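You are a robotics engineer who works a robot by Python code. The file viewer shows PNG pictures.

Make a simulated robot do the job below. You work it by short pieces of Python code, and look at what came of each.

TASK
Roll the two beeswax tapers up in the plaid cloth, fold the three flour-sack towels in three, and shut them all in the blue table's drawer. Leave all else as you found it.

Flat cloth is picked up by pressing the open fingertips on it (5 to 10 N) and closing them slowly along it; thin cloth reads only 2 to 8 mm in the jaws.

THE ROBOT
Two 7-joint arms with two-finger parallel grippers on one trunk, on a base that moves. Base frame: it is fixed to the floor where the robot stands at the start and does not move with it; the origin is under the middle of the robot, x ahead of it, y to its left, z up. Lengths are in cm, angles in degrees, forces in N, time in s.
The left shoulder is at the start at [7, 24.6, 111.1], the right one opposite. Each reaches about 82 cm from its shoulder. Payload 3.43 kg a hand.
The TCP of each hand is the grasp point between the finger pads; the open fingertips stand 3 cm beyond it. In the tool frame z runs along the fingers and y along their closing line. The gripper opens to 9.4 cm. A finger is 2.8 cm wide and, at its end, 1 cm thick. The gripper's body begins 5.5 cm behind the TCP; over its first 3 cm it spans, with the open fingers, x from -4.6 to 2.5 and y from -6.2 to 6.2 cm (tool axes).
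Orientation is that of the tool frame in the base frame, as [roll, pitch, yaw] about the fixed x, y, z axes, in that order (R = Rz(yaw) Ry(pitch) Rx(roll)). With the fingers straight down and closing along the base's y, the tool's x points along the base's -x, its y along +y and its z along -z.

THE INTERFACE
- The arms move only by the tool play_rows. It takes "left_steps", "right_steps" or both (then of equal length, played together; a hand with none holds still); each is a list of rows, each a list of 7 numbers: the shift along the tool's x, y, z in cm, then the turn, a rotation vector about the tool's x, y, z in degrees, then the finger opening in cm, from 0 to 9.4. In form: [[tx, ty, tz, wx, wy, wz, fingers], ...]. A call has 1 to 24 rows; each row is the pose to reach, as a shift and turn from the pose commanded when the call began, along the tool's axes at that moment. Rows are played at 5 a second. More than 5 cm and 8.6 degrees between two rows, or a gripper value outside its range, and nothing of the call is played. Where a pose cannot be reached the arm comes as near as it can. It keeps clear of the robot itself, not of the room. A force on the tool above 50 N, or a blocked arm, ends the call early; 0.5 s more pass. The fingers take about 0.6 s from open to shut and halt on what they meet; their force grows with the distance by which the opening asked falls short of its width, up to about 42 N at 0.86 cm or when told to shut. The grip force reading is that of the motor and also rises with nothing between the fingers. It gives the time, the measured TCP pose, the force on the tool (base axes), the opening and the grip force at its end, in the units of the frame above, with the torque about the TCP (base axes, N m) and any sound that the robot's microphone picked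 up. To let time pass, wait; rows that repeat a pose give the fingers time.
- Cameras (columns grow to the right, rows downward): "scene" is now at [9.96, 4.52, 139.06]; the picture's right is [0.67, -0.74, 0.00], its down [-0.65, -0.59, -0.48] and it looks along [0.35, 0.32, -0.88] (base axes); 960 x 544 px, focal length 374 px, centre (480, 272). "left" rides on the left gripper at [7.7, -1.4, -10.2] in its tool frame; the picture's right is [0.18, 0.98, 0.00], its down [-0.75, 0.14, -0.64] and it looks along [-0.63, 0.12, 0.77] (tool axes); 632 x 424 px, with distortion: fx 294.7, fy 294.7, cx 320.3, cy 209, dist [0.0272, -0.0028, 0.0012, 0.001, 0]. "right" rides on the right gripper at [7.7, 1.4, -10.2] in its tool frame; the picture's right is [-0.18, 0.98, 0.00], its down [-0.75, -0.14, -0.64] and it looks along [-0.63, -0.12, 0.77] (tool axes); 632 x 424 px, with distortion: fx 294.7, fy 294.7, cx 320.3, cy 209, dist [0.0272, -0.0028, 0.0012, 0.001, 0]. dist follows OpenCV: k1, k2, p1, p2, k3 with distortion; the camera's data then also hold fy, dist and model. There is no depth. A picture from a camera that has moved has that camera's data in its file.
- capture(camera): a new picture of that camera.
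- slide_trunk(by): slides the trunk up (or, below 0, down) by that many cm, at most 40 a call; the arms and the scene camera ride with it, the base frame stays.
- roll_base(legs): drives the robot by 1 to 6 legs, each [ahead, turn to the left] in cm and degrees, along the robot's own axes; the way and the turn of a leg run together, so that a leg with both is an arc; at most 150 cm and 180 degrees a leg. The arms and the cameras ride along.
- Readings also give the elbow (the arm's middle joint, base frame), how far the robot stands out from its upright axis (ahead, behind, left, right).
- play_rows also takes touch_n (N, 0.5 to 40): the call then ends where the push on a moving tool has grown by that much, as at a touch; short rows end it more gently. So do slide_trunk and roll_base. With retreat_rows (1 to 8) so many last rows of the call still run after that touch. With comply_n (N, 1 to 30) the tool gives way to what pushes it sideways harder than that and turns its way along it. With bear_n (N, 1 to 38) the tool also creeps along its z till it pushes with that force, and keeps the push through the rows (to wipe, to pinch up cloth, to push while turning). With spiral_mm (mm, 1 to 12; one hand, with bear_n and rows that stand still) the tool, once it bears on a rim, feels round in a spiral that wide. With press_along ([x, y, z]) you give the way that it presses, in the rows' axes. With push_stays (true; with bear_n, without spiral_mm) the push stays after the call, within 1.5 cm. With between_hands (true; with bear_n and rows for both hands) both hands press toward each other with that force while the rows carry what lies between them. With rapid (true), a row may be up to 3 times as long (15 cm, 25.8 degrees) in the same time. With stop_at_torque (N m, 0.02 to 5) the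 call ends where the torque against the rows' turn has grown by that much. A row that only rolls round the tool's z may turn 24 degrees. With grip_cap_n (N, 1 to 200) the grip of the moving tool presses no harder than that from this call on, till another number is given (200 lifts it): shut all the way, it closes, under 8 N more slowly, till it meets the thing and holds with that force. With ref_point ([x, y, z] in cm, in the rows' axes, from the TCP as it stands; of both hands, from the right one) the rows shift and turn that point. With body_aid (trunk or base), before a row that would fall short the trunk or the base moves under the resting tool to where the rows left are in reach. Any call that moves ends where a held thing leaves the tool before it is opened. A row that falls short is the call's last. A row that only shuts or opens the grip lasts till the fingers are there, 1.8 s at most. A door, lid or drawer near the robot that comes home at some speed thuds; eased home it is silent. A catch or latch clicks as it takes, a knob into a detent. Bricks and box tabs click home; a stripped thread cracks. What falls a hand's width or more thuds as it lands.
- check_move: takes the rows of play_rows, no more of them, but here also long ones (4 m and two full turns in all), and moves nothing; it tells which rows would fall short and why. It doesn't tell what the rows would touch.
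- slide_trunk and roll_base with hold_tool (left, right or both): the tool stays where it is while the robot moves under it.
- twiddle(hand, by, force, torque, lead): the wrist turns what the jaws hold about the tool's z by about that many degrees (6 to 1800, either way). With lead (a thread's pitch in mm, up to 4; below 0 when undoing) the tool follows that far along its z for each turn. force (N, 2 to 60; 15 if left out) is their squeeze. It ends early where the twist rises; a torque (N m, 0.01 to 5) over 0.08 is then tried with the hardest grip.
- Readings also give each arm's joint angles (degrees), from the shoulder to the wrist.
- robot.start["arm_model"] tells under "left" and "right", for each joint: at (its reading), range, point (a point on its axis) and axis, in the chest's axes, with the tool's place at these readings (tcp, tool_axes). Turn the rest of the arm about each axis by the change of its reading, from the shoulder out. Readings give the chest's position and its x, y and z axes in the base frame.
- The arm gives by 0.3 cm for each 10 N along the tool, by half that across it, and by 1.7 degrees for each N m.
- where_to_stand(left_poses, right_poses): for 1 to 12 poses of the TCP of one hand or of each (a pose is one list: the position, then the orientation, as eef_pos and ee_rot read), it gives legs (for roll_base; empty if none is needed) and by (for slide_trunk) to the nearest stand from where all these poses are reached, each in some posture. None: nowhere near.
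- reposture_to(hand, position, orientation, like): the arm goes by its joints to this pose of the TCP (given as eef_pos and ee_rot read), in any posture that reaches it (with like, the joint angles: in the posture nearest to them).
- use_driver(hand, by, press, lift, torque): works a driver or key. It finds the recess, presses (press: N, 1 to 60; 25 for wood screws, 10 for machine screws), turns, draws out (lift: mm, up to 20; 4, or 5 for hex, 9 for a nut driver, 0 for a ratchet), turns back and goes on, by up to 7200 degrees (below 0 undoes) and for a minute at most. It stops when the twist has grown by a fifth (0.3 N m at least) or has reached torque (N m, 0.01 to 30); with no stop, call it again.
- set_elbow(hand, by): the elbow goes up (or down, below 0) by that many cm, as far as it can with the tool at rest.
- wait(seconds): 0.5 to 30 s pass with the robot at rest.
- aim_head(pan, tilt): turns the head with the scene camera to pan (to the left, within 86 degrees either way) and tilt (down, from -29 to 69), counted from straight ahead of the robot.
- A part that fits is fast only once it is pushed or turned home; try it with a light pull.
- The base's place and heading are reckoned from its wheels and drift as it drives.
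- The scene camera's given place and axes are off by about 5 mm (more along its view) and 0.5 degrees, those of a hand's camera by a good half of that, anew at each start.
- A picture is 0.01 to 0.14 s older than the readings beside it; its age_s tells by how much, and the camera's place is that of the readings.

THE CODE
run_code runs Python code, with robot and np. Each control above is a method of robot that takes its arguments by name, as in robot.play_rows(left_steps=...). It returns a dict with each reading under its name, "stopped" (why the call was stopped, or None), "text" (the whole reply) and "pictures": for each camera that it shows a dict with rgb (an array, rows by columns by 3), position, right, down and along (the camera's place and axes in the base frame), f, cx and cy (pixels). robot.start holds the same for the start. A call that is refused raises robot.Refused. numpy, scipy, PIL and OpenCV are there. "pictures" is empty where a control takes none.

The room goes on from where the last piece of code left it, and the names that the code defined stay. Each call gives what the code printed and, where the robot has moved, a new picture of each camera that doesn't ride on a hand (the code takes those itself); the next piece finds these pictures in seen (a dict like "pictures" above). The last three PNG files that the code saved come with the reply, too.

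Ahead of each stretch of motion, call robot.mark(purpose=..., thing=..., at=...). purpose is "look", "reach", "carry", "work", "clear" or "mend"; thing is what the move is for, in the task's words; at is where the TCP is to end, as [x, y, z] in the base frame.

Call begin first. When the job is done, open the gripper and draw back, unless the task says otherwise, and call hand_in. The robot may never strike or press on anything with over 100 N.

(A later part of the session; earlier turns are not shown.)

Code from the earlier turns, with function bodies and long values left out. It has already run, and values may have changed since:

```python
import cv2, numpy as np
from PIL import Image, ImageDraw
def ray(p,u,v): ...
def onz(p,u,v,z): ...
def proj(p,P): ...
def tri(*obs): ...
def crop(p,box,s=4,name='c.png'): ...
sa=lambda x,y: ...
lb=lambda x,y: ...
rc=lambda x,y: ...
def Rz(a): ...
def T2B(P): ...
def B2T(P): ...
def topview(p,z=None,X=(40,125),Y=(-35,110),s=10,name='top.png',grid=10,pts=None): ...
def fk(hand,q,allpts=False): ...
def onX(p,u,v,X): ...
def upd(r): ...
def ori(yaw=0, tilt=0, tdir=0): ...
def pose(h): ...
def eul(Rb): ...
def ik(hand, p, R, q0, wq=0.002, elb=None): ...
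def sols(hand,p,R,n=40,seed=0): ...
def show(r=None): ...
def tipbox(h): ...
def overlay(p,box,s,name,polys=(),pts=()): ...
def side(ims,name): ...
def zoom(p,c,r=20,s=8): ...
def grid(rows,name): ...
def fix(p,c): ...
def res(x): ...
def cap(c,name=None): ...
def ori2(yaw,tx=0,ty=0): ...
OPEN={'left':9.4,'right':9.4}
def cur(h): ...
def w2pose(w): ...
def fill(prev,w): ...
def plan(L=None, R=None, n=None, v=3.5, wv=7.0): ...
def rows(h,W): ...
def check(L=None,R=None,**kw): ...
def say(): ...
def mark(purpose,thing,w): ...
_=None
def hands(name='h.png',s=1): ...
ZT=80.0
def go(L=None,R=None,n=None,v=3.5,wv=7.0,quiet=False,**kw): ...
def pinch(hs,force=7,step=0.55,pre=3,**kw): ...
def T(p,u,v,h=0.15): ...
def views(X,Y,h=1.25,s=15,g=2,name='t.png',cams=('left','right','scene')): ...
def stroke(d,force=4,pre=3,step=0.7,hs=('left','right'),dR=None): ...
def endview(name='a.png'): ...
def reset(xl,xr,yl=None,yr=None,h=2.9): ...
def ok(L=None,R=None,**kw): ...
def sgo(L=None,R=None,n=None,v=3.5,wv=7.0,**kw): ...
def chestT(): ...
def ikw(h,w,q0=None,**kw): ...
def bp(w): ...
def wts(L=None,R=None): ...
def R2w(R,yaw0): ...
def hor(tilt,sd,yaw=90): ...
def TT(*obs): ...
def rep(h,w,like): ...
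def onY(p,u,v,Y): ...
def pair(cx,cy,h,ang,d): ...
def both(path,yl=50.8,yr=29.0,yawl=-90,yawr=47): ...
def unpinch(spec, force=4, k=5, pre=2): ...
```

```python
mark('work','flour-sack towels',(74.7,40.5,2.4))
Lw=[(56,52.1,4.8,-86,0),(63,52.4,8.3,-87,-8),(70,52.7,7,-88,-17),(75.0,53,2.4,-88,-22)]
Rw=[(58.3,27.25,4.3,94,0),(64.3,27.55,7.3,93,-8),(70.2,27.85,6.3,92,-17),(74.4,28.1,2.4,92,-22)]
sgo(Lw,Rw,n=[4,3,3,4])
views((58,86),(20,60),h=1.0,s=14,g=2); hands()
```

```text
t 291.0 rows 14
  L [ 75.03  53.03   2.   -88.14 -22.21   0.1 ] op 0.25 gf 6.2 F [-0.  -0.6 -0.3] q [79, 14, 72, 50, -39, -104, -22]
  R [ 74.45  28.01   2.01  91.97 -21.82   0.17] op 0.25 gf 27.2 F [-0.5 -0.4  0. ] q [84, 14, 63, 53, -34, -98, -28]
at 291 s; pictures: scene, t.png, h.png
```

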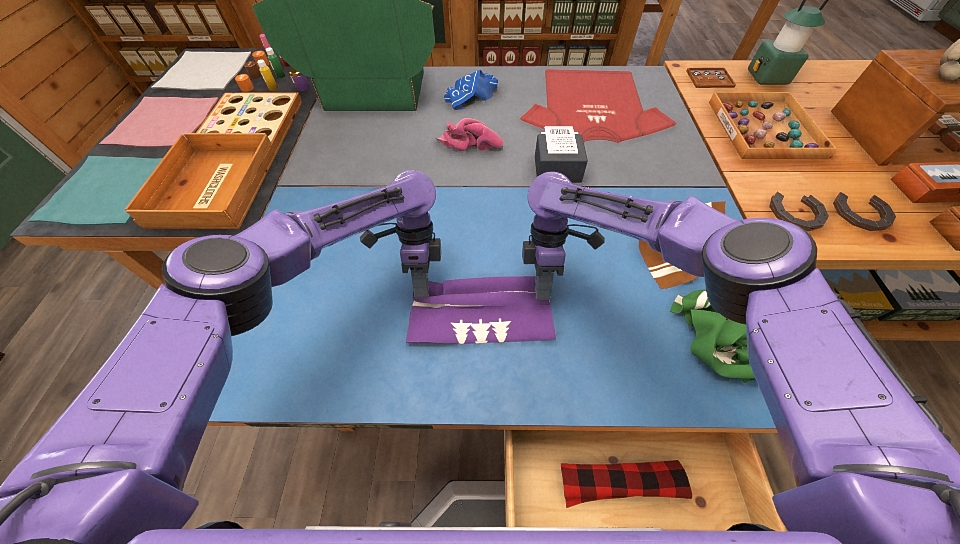

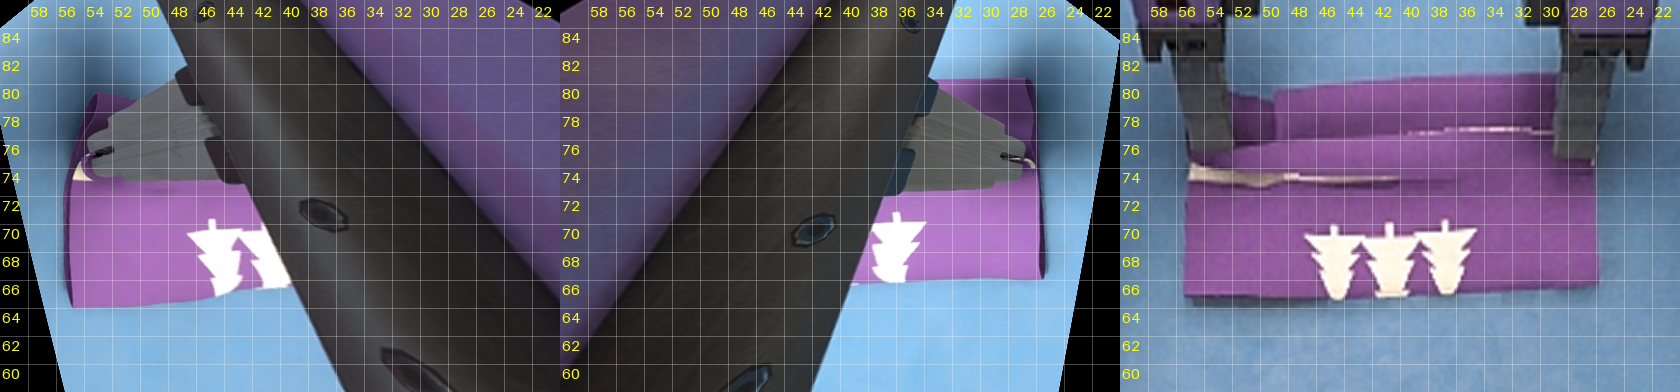

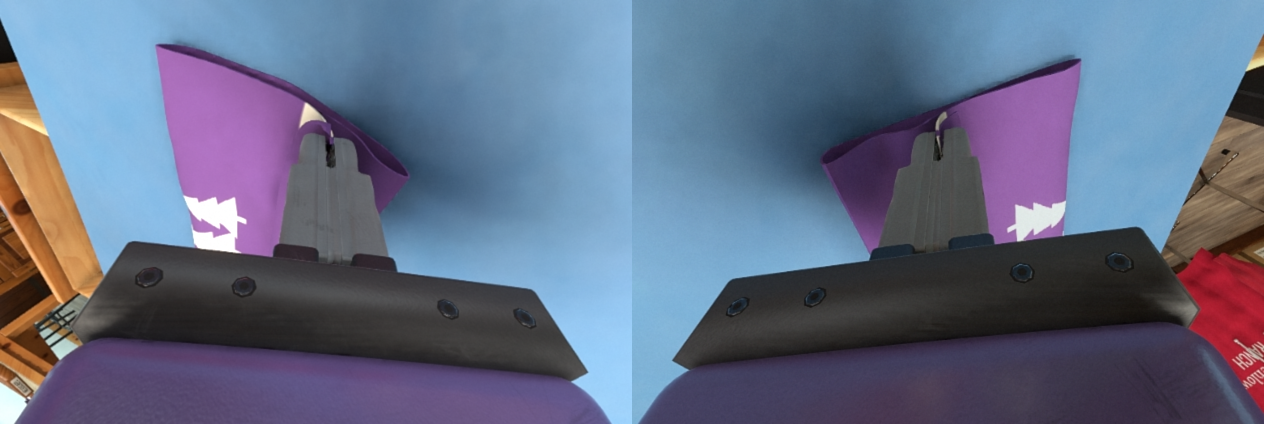

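```python
mark('clear','flour-sack towels',(80,40.5,6))
Lw=[(76.2,53.05,2.2,_,-20),(77.2,_,2.6,_,-12,_,2.6),(80.5,53.1,3.2,_,5,_,2.6),(82,53.2,6,_,10)]
Rw=[(74.6,28.05,2.2,_,-20),(75.7,_,2.6,_,-12,_,2.6),(80,28.1,3.2,_,5,_,2.6),(82,28.2,6,_,10)]
sgo(Lw,Rw,n=[2,2,4,2])
views((58,86),(20,60),h=1.0,s=14,g=2); hands()
```

```text
t 293.5 rows 10
  L [ 82.08  53.23   5.99 -88.     9.69   0.34] op 2.6 gf 0.0 F [ 0.  -1.1 -0.3] q [89, 26, 69, 76, -73, -74, -15]
  R [82.1  28.15  5.94 91.84  9.61 -0.19] op 2.64 gf 0.1 F [-0.1  0.  -0.4] q [96, 21, 58, 75, -67, -67, -20]
at 293 s; pictures: scene, t.png, h.png
```

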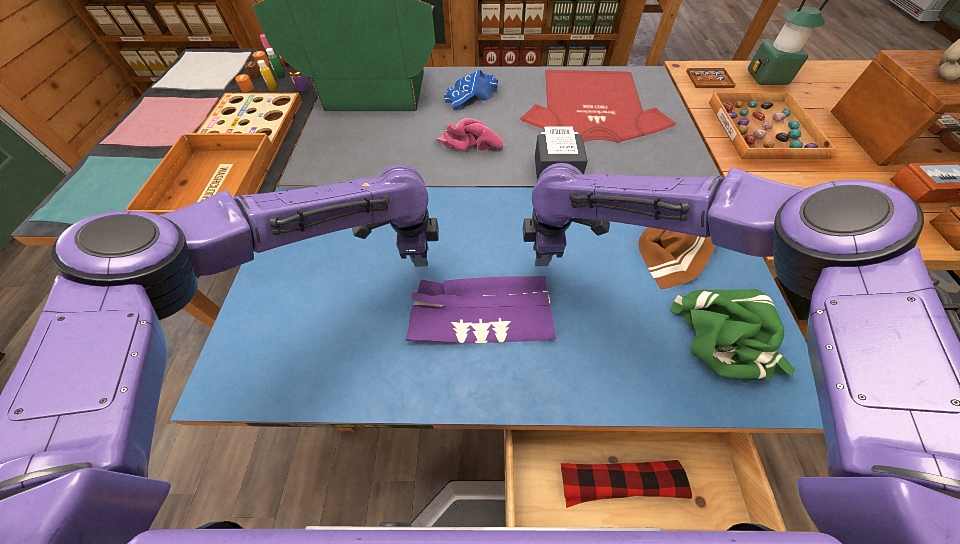

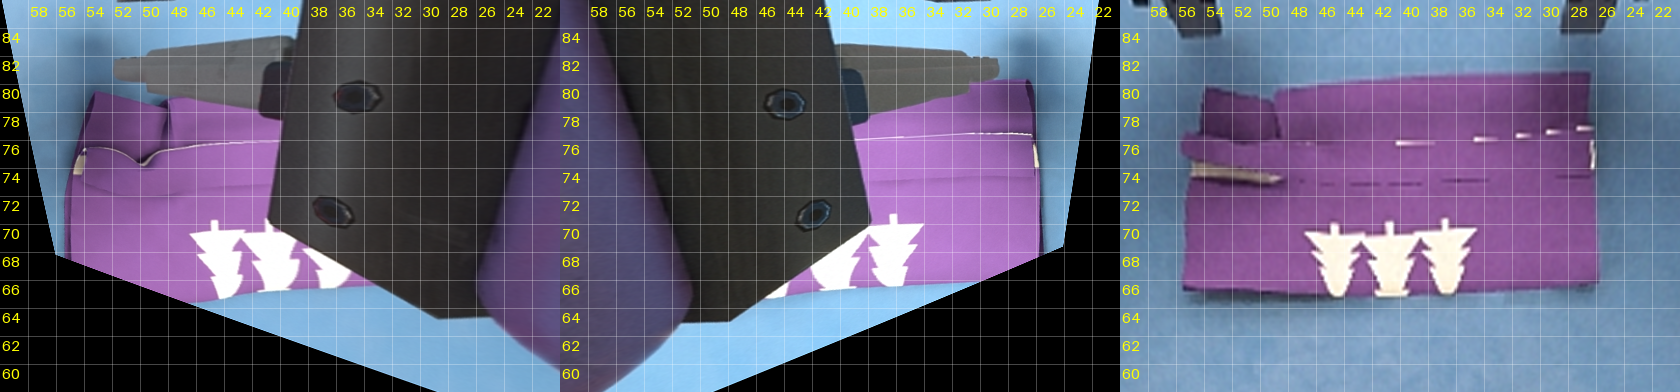

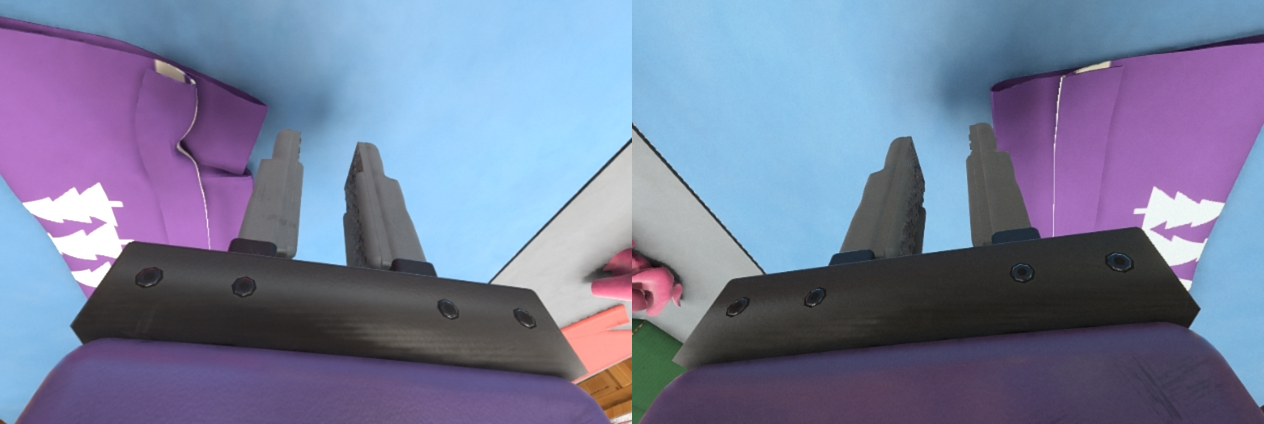

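```python
mark('mend','flour-sack towels',(79,40.5,1))
Lw=[(76,51,7,-45,3,0,5),(70,48.7,3,0,0,0,6.8),(70,48.7,0.6)]
Rw=[(76,30,7,48,3,0,5),(70.6,32.2,3,0,0,0,6.8),(70.6,32.2,0.6)]
sgo(Lw,Rw,n=[6,7,3],quiet=True)
sgo([(74,_,0.6),(78.5,_,0.9),(80.5,_,2.8)],[(74.6,_,0.6),(79.2,_,0.9),(81.2,_,2.8)],n=[4,5,3])
views((58,86),(20,60),h=1.0,s=14,g=2); hands()
```

```text
t 300.2 rows 12
  L [80.47 48.69  2.75 -0.3   0.2  -0.  ] op 6.6 gf 0.0 F [-0.  -0.4 -0.6] q [88, 13, 63, 62, -56, -76, 67]
  R [81.21 32.21  2.74  0.    0.2   0.1 ] op 6.63 gf 0.0 F [0.1 0.2 0.2] q [94, 7, 50, 58, -44, -69, 62]
at 300 s; pictures: scene, t.png, h.png
```

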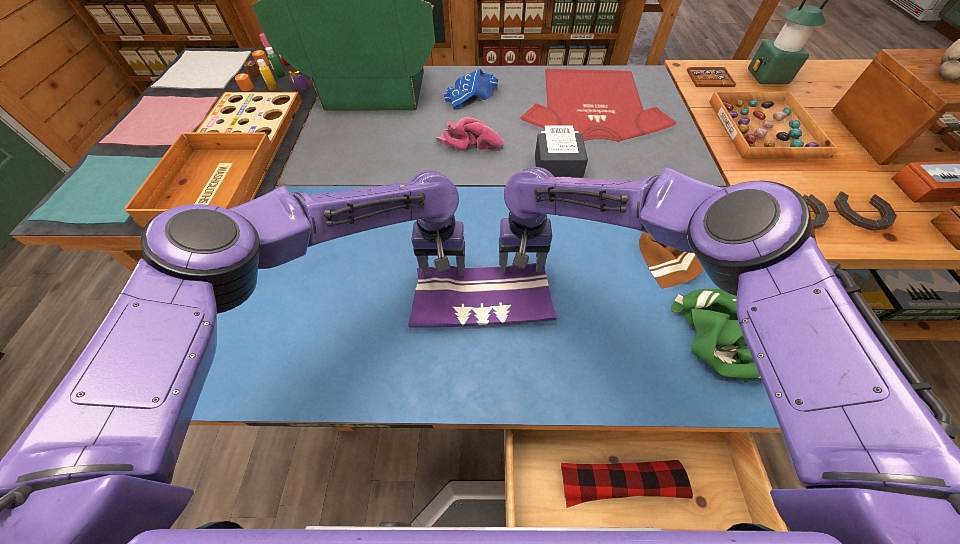

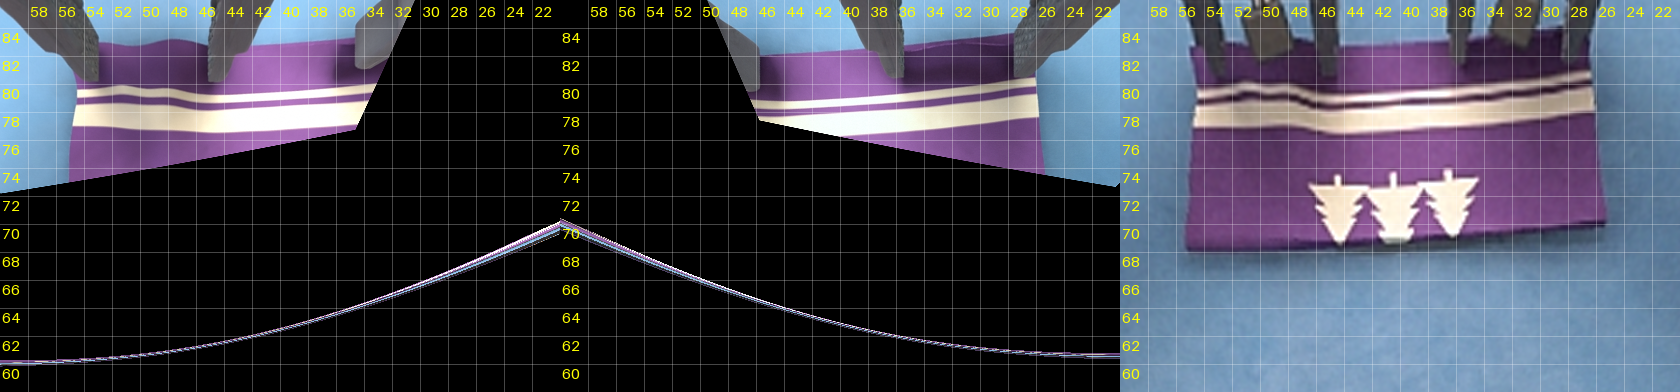

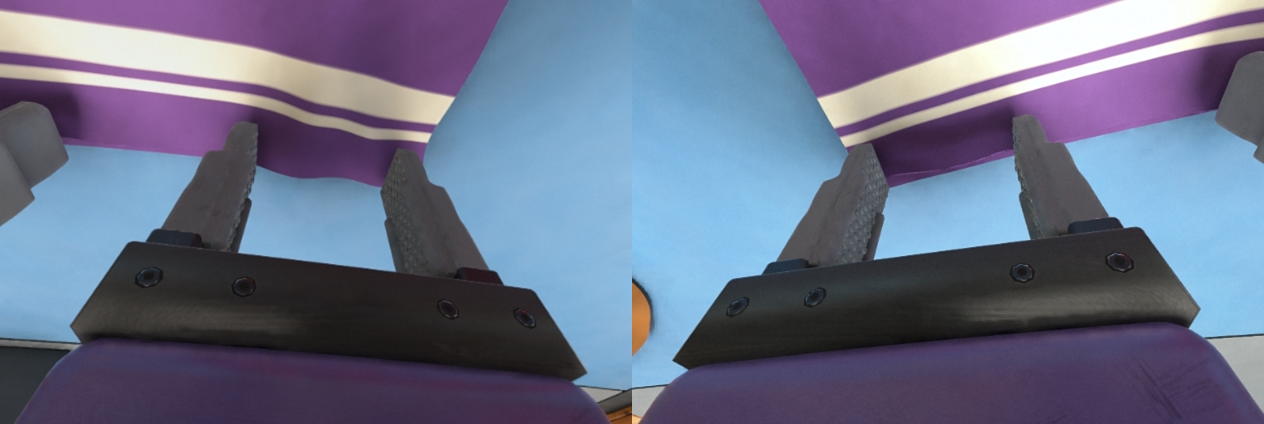

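```python
def pinch2(spec,force=9,step=0.8,pre=2):
    # spec: hand -> (dx,dy) shift while closing
    k=int(np.ceil(max(OPEN[h] for h in spec)/step)); a={}
    for h,(dx,dy) in spec.items():
        R=pose(h)[1]; o=OPEN[h]
        a[h+'_steps']=[[0,0,0,0,0,0,o]]*pre+[[*[float(x) for x in R.T@np.array([dx,dy,0.])*f],0,0,0,float(o*(1-f))] for f in list(np.linspace(0,1,k+1)[1:])+[1,1]]
        OPEN[h]=0.0
    r=upd(robot.play_rows(**a,bear_n=force,grip_cap_n=200))
    print('pinch2',r['stopped'],r['text'].split('time:')[0].strip(),'t',r['time']); say(); return r
mark('reach','flour-sack towels',(76,40.5,0.4))
sgo([(78.5,50,4,2,0,0,5.4),(75.3,51.3,2.6,3,0,0,5),(75.3,51.3,0.65)],[(79.5,31,4,2,0,0,5.4),(76.5,29.8,2.6,3,0,0,5),(76.5,29.8,0.65)],n=[2,3,3],quiet=True)
mark('work','flour-sack towels',(76,40.5,0.4))
pinch2({'left':(0.1,-2.1),'right':(-0.1,2.1)})
hands(s=1.3)
```

```text
pinch2 None  t 305.1
  L [75.34 49.24  0.46  3.4  -0.1  -0.01] op 1.05 gf 41.8 F [-0.9  2.6 10.4] q [90, 18, 58, 75, -62, -69, 78]
  R [76.41 31.86  0.38  3.1   0.22 -0.29] op 0.4 gf 16.0 F [ 0.8 -2.1  8.9] q [96, 10, 46, 72, -51, -61, 65]
at 305 s; pictures: scene, h.png
```

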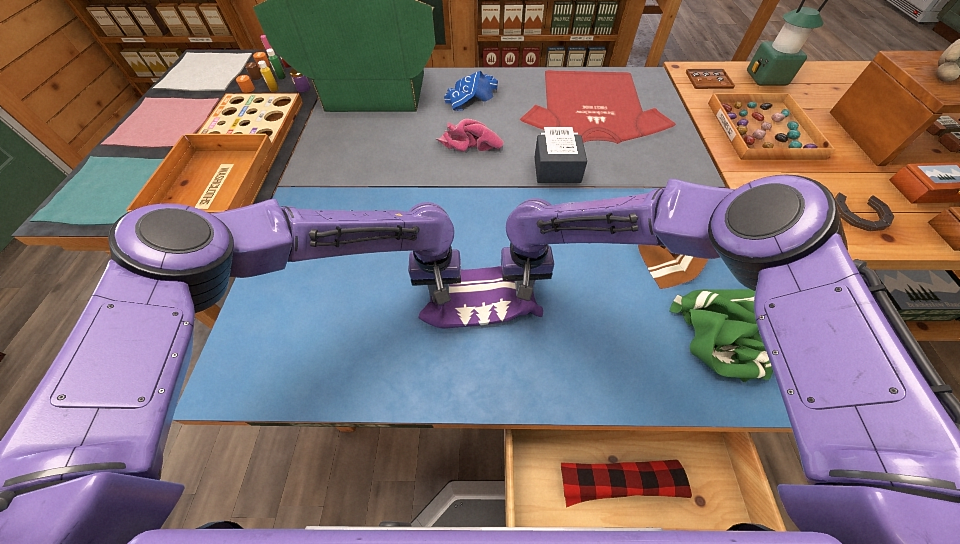

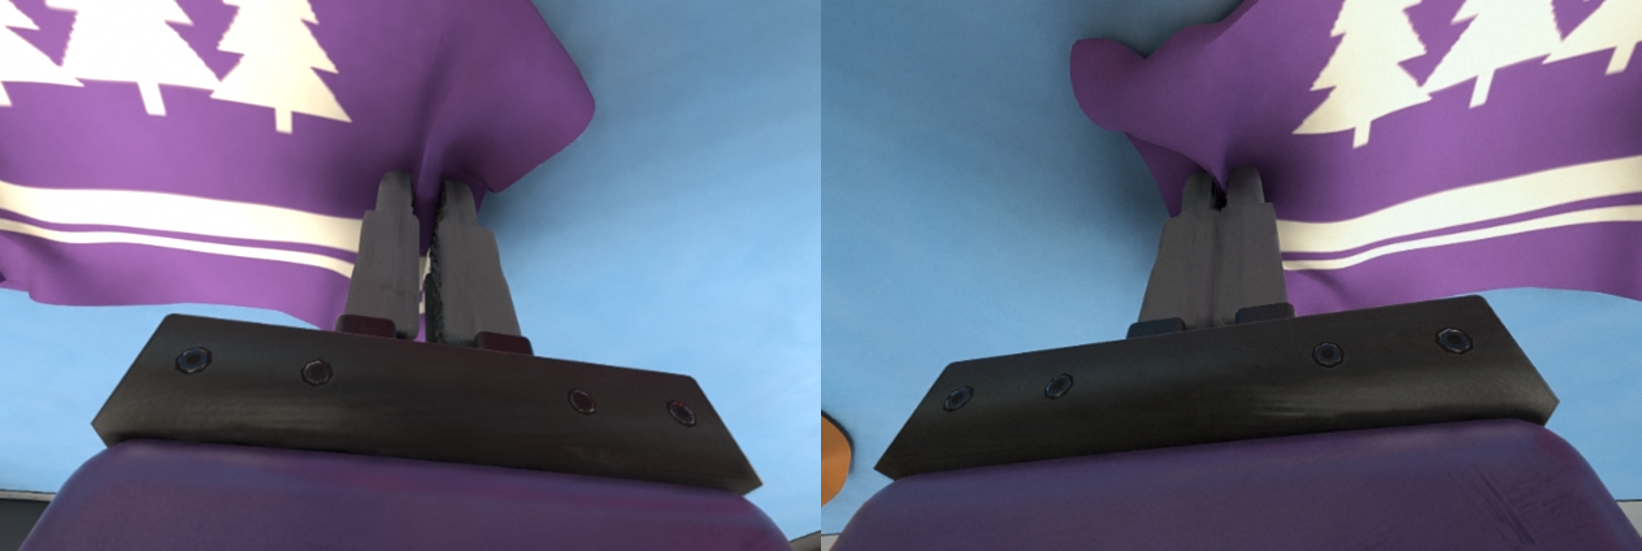

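```python
mark('carry','flour-sack towels',(31,12,-13))
sgo([(74,49.4,7,1.5)],[(74.5,31.5,7,1.5)],n=[6])
hands(s=1.3); S=cap('scene'); overlay(S,(390,230,580,360),6,'a.png');
```

```text
t 306.8 rows 6
  L [74.   49.31  6.53  1.2   0.2  -0.1 ] op 0.96 gf 37.7 F [ 0.3 -0.6 -0.8] q [98, 22, 59, 86, -59, -74, 81]
  R [74.5  31.51  6.54  1.7  -0.01  0.2 ] op 0.4 gf 15.7 F [ 0.6 -0.  -0.6] q [106, 15, 46, 85, -49, -63, 71]
at 307 s; pictures: scene, h.png, a.png
```

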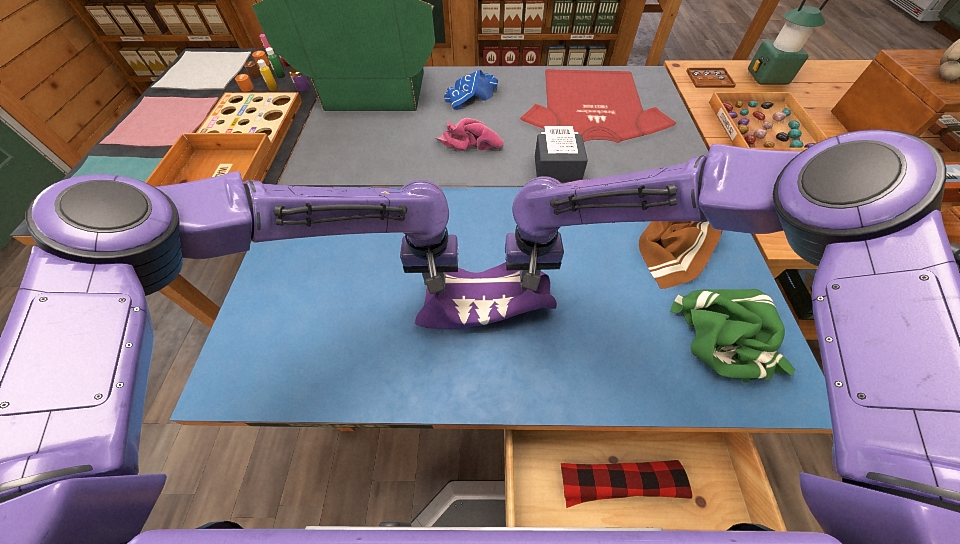

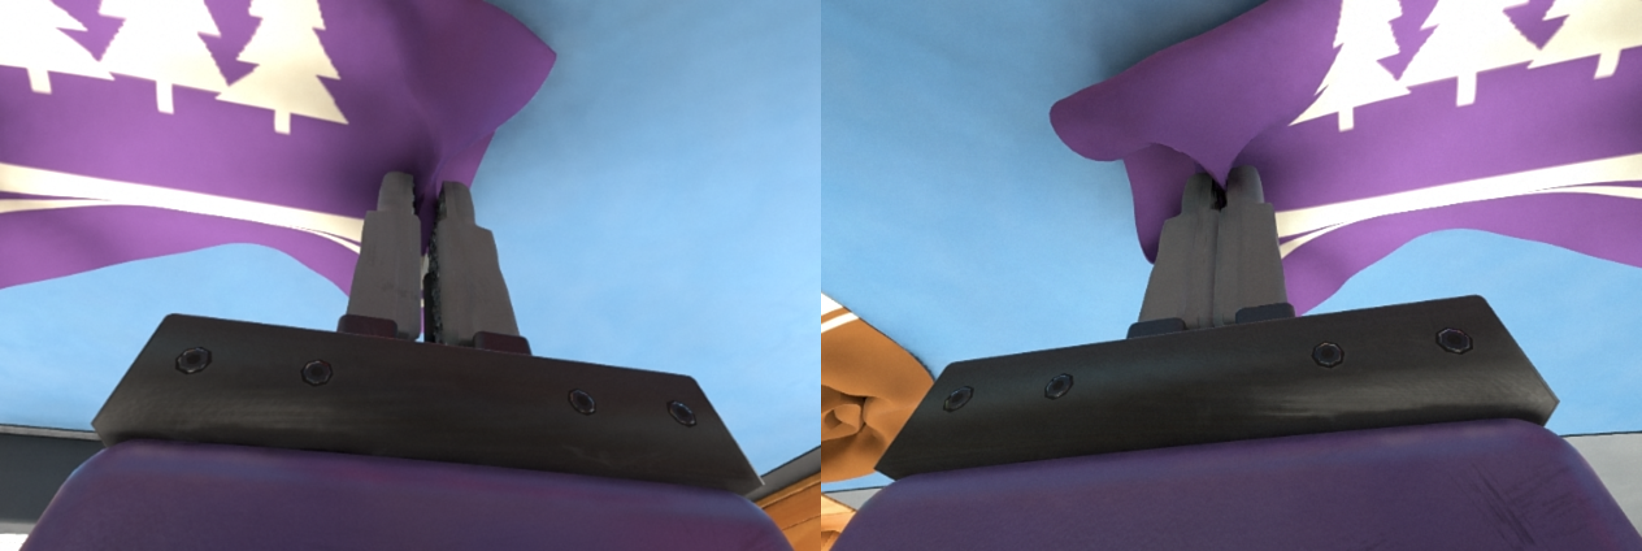

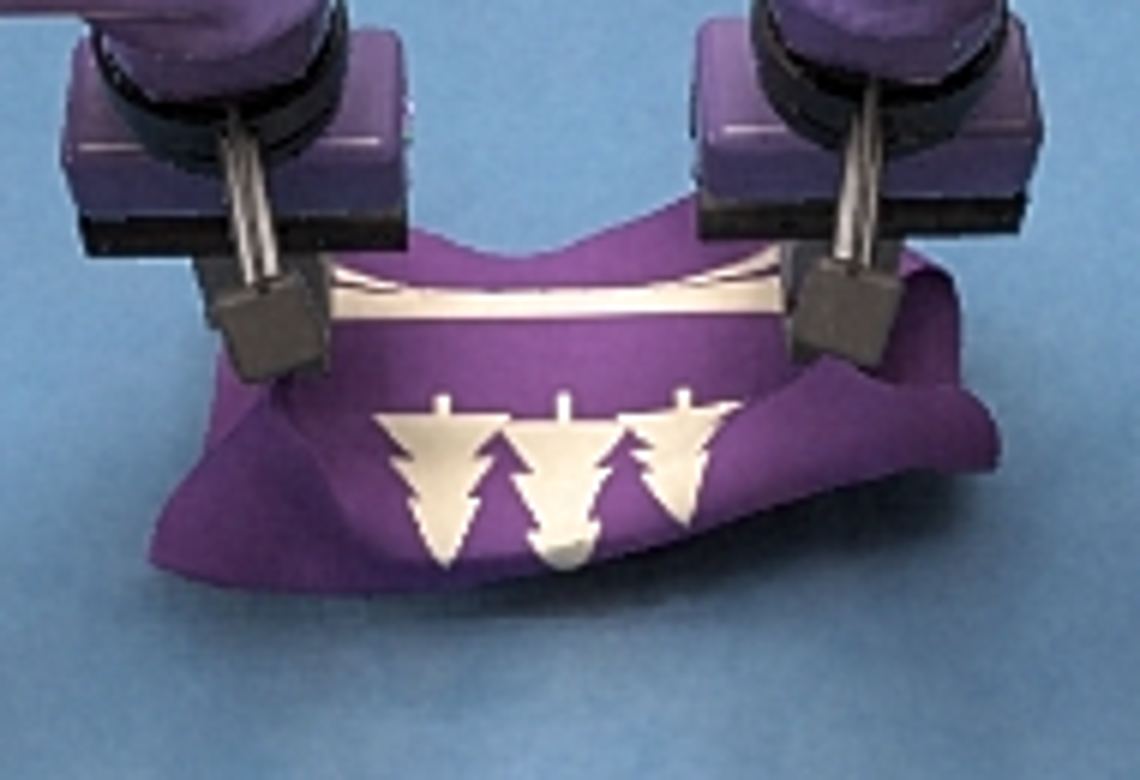

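```python
sgo([(66,49.2,14,0)],[(66,31.4,14,0)],n=[6],quiet=True)
r=upd(robot.roll_base(legs=[[-22,0],[0,-45],[20.5,0],[0,44.8]])); print(r['stopped'],B2T(r['chest position']),r['robot x, y, heading']); say()
S=cap('scene'); topview(S,z=ZT,X=(20,120),Y=(-35,102),s=9)
```

```text
None [ 13.8   25.49 121.05] [3.83, 28.7, 18.9]
  L [58.52 33.6  13.97 -1.1   0.    0.1 ] op 0.25 gf 8.2 F [-0.1 -1.4 -0.1] q [112, 30, 58, 110, -56, -77, 93]
  R [58.05 15.85 13.98 -1.6  -0.2   0.01] op 0.4 gf 15.8 F [0.3 0.5 0.7] q [123, 22, 46, 109, -48, -64, 85]
at 316 s; pictures: scene, top.png
```

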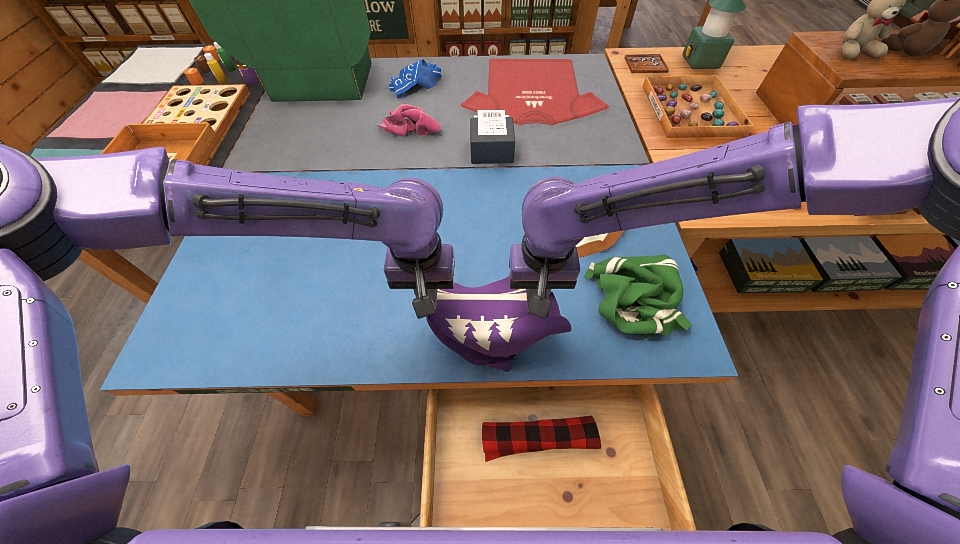

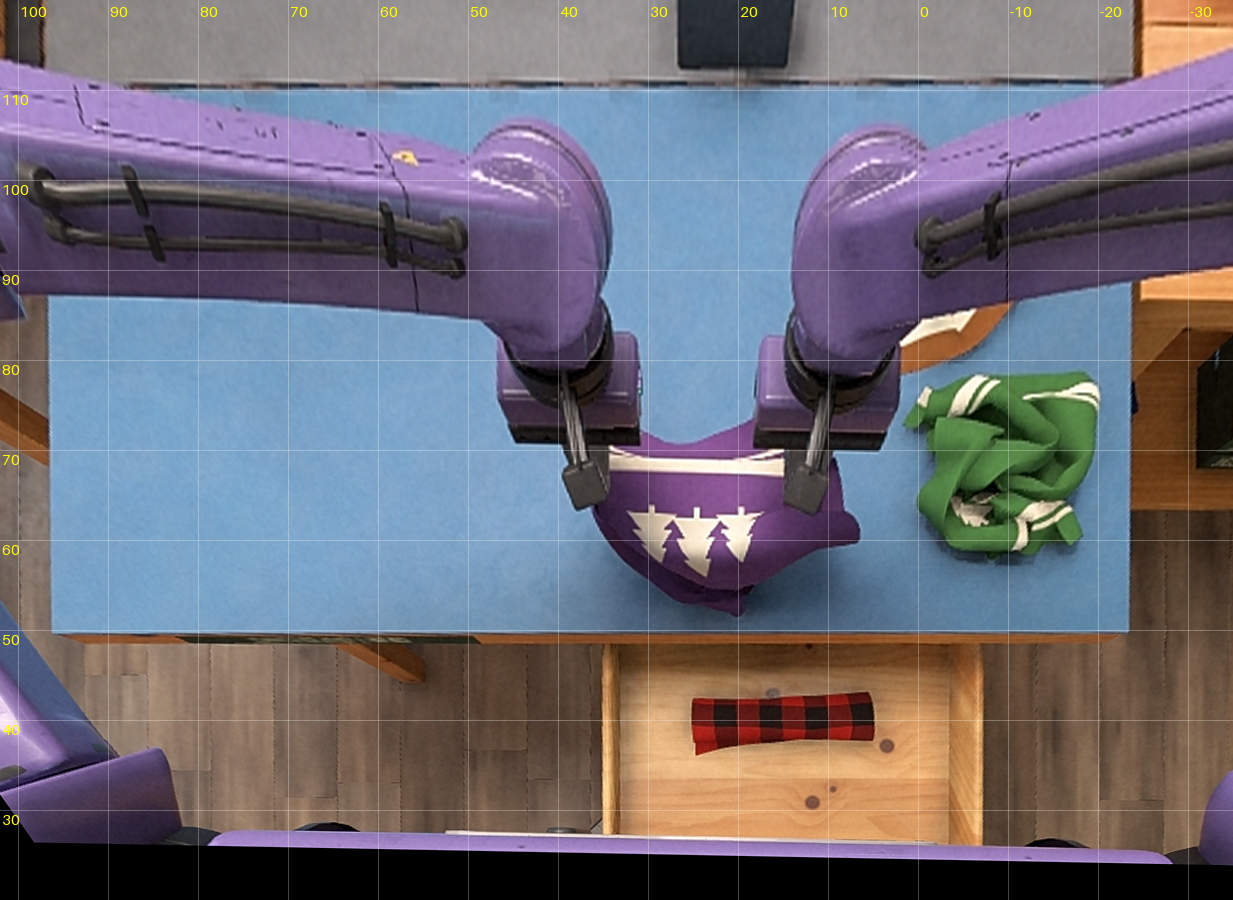

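```python
say()
ps=cap('scene','s.png'); pl=cap('left','l.png'); pr=cap('right','r.png')
```

```text
L [58.52 33.6  13.97 -1.1   0.    0.1 ] op 0.25 gf 8.2 F [-0.1 -1.4 -0.1] q [112, 30, 58, 110, -56, -77, 93]
  R [58.05 15.85 13.98 -1.6  -0.2   0.01] op 0.4 gf 15.8 F [0.3 0.5 0.7] q [123, 22, 46, 109, -48, -64, 85]
at 317 s; pictures: s.png, l.png, r.png
```

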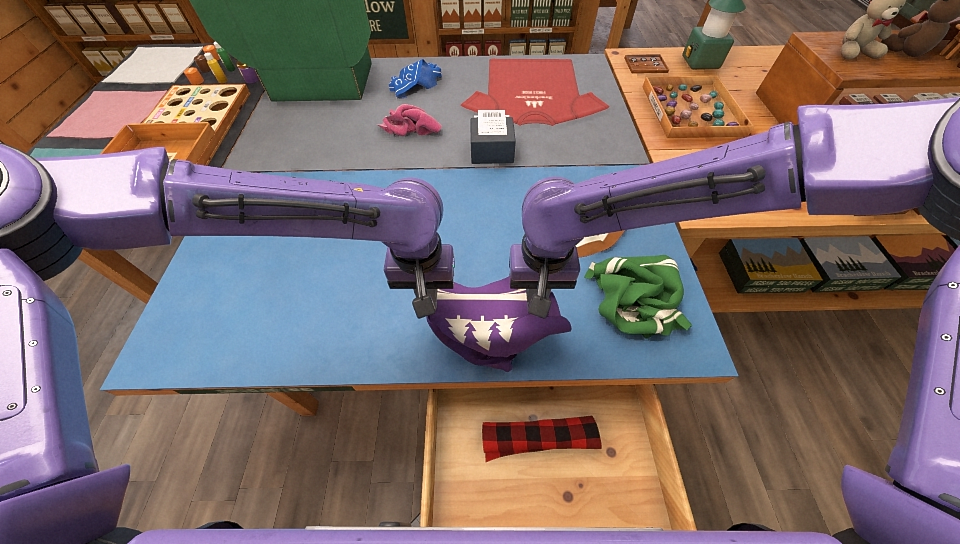

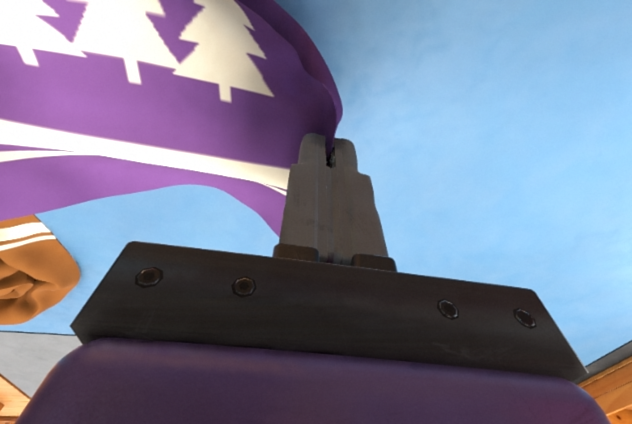

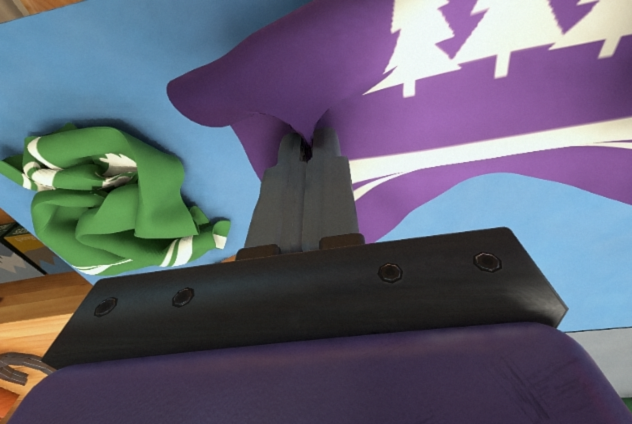

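```python
L=[(57,33.6,24,-1,0,0,0),(52,33.6,36,-1,0,0,0)]
R=[(57,15.85,24,-1,0,0,0),(52,15.85,36,-1,0,0,0)]
print(ok(L,R))
mark('mend','purple flour-sack towel',(52,24.7,36))
sgo(L,R,n=[4,5])
hands()
```

```text
True
 t 318.9 rows 9
  L [51.97 33.64 36.07 -1.1   0.    0.1 ] op 0.25 gf 7.3 F [ 0.  -0.5 -0.3] q [140, 36, 68, 115, -19, -102, 101]
  R [51.94 15.92 36.07 -1.1   0.    0.1 ] op 0.4 gf 15.9 F [ 0.2  1.  -0.4] q [151, 30, 56, 114, -14, -92, 89]
at 319 s; pictures: scene, h.png
```

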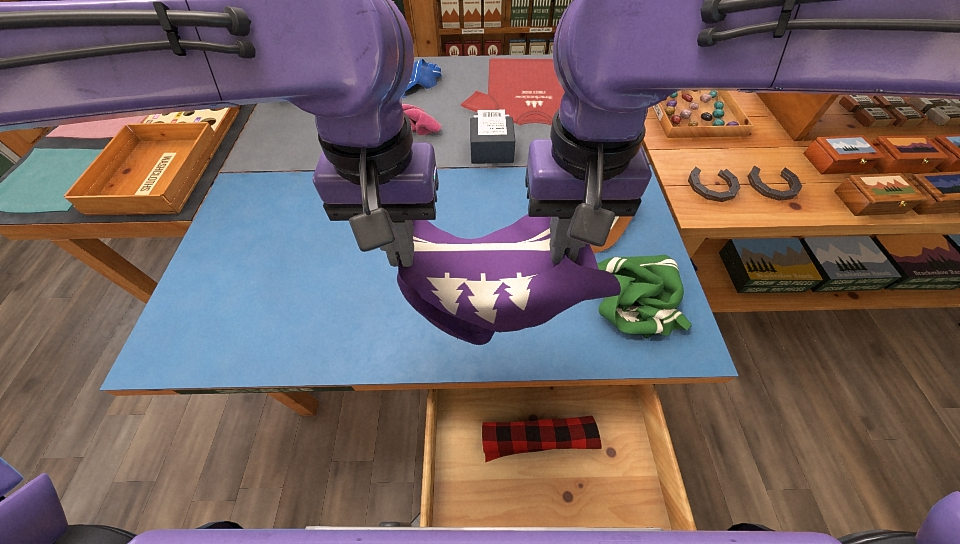

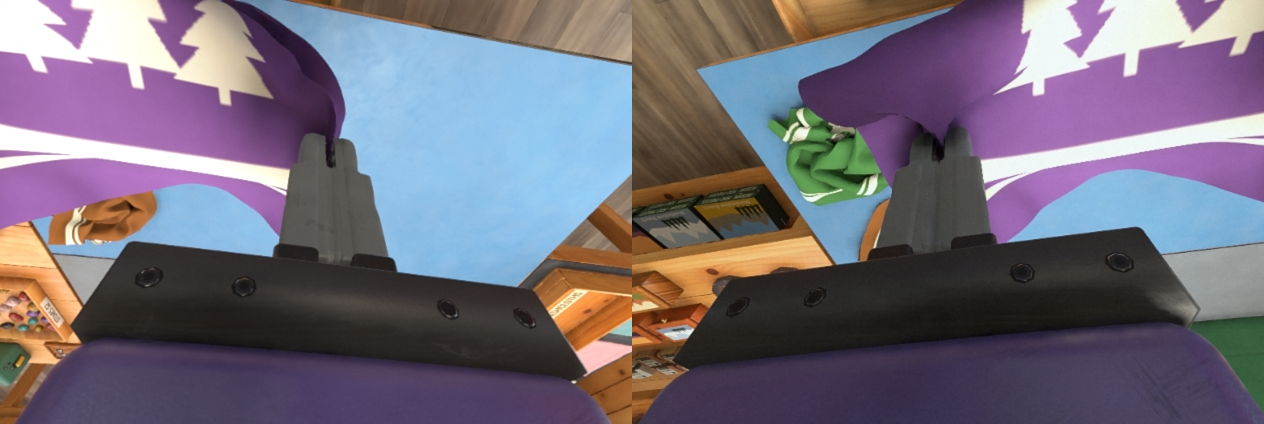

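```python
def avg(c,n=6):
    ps=[cap(c) for i in range(n)]; p=ps[0]; p['rgb']=np.mean([q['rgb'].astype(float) for q in ps],0).astype(np.uint8); return p
def zoom(p,box,s,name,gam=1.0):
    im=p['rgb'][box[1]:box[3],box[0]:box[2]].astype(float)/255
    im=(im**gam*255).astype(np.uint8)
    Image.fromarray(im).resize(((box[2]-box[0])*s,(box[3]-box[1])*s),Image.BICUBIC).save(name)
ps=avg('scene'); pl=avg('left'); pr=avg('right')
zoom(ps,(370,190,650,370),5,'a.png',0.55)
zoom(pl,(140,0,420,250),4,'b.png',0.55)
zoom(pr,(140,0,420,250),4,'c.png',0.55)
```

```text
at 321 s; pictures: a.png, b.png, c.png
```

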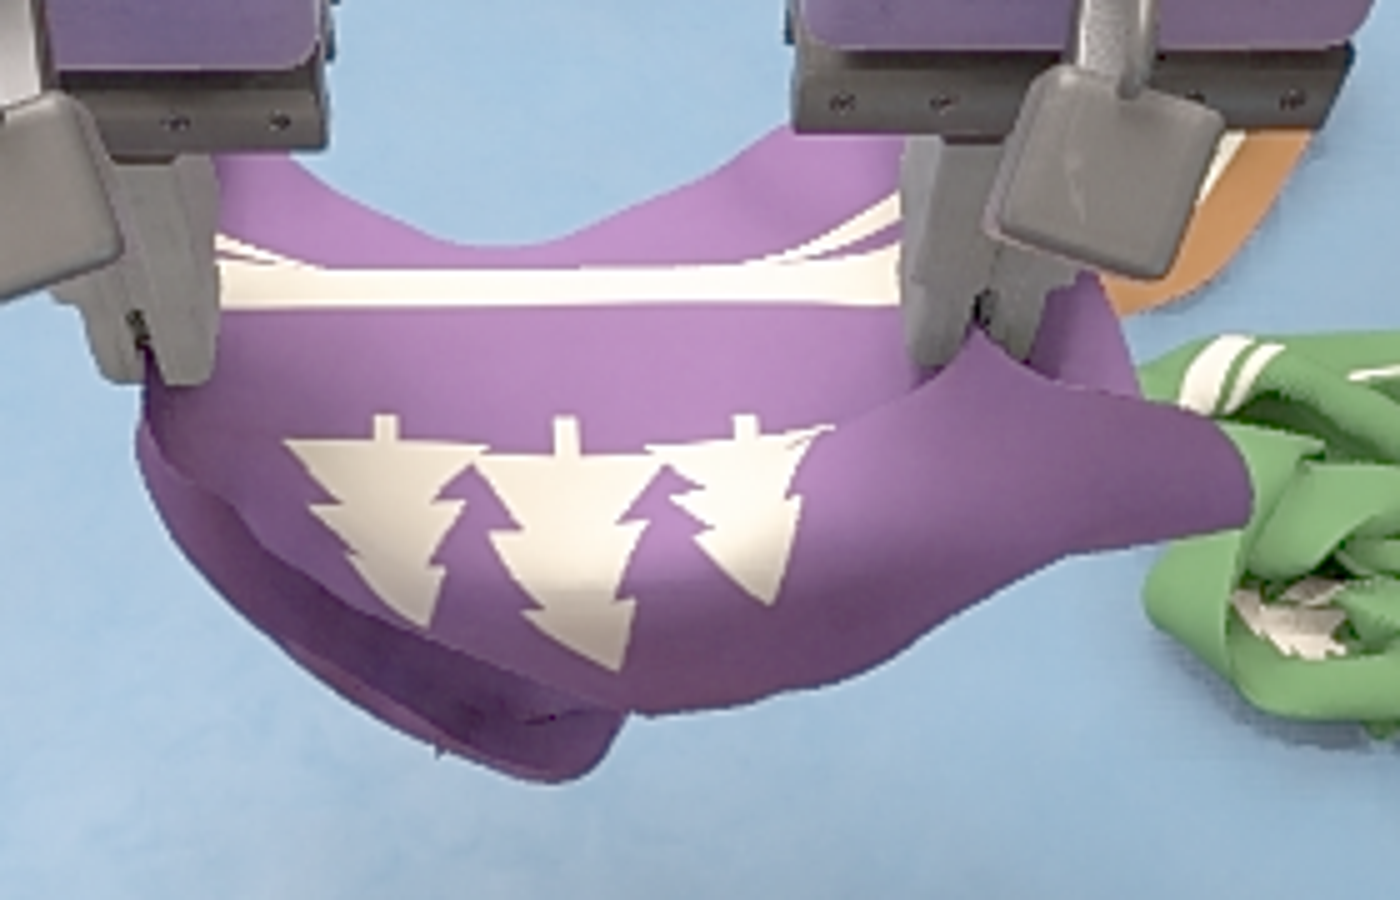

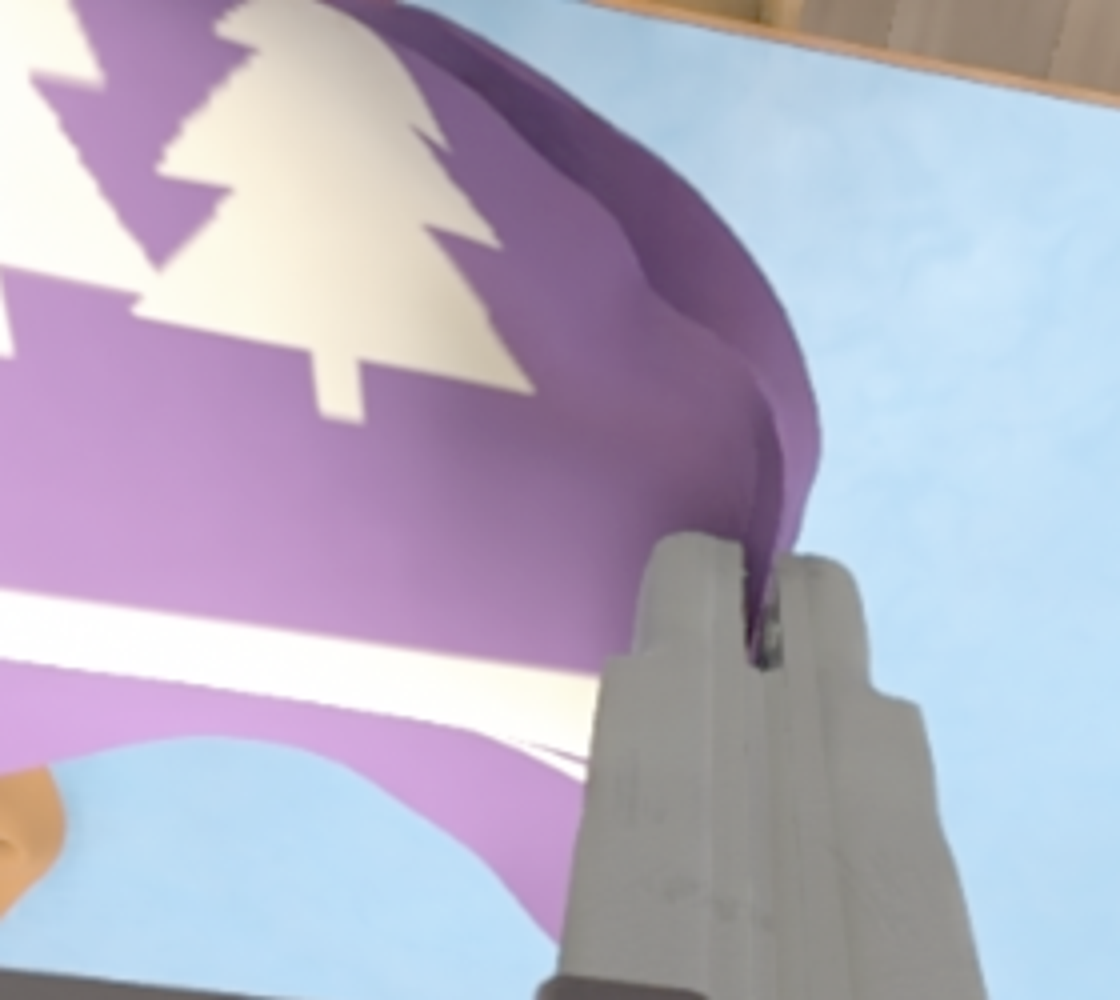

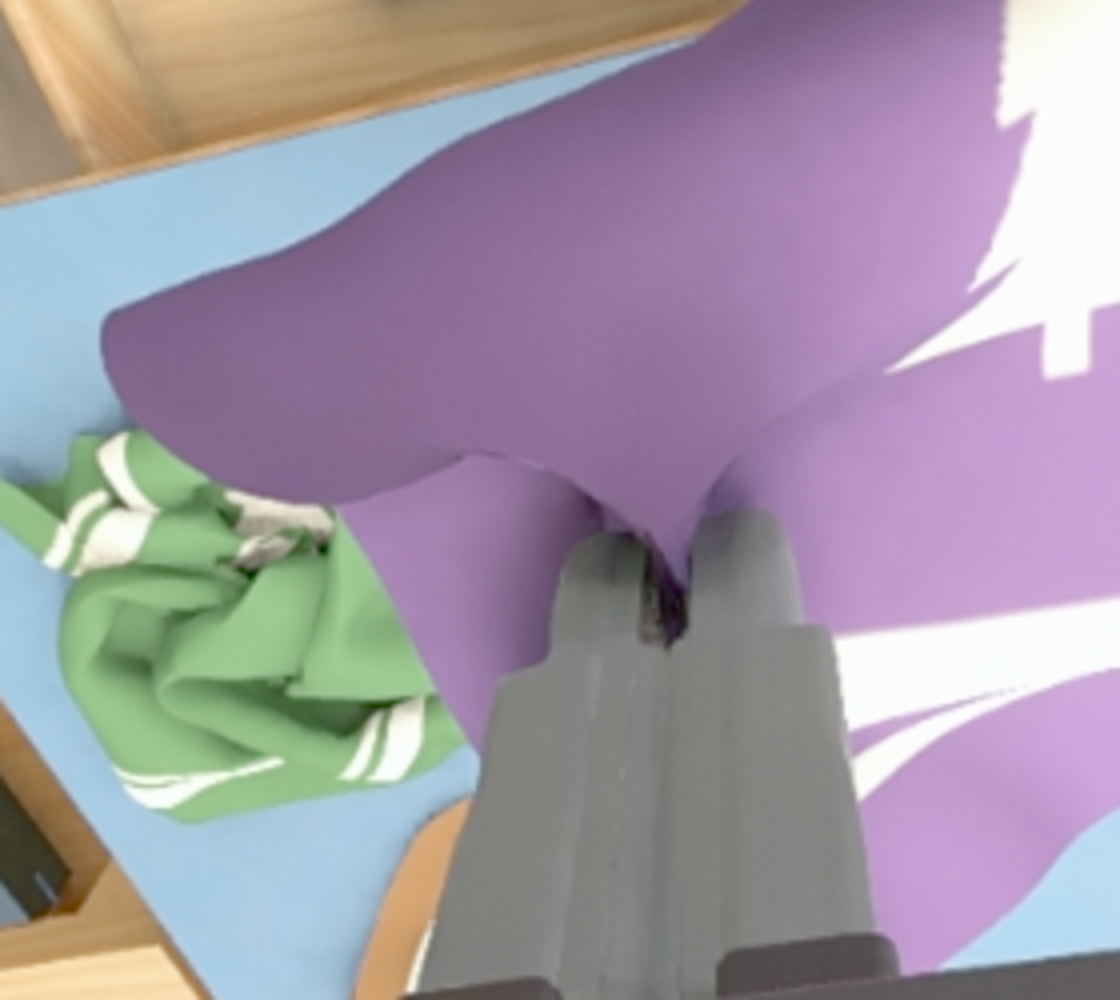

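```python
L=[(53,35,25,-1,0,0,0),(58,37,15,-1,4,0,0),(66,37.8,7,-1,10,0,0),(72,37.8,2.0,-1,10,0,0),(73,37.8,0.6,-1,3,0,0)]
R=[(x,y-17.75,h,a,b,c,o) for x,y,h,a,b,c,o in L]
print(ok(L,R))
mark('mend','purple flour-sack towel',(73,29,0.6))
sgo(L,R,n=[4,4,4,3,2])
hands()
```

```text
True
 t 324.5 rows 17
  L [72.93 37.74  0.6  -1.21  3.09 -0.37] op 0.25 gf 8.3 F [ 0.3 -1.6  2.4] q [88, 20, 60, 68, -63, -68, 65]
  R [73.08 20.03  0.75 -0.8   3.    0.06] op 0.4 gf 15.7 F [1.2 1.4 3.5] q [90, 1, 49, 55, -48, -65, 64]
at 324 s; pictures: scene, h.png
```

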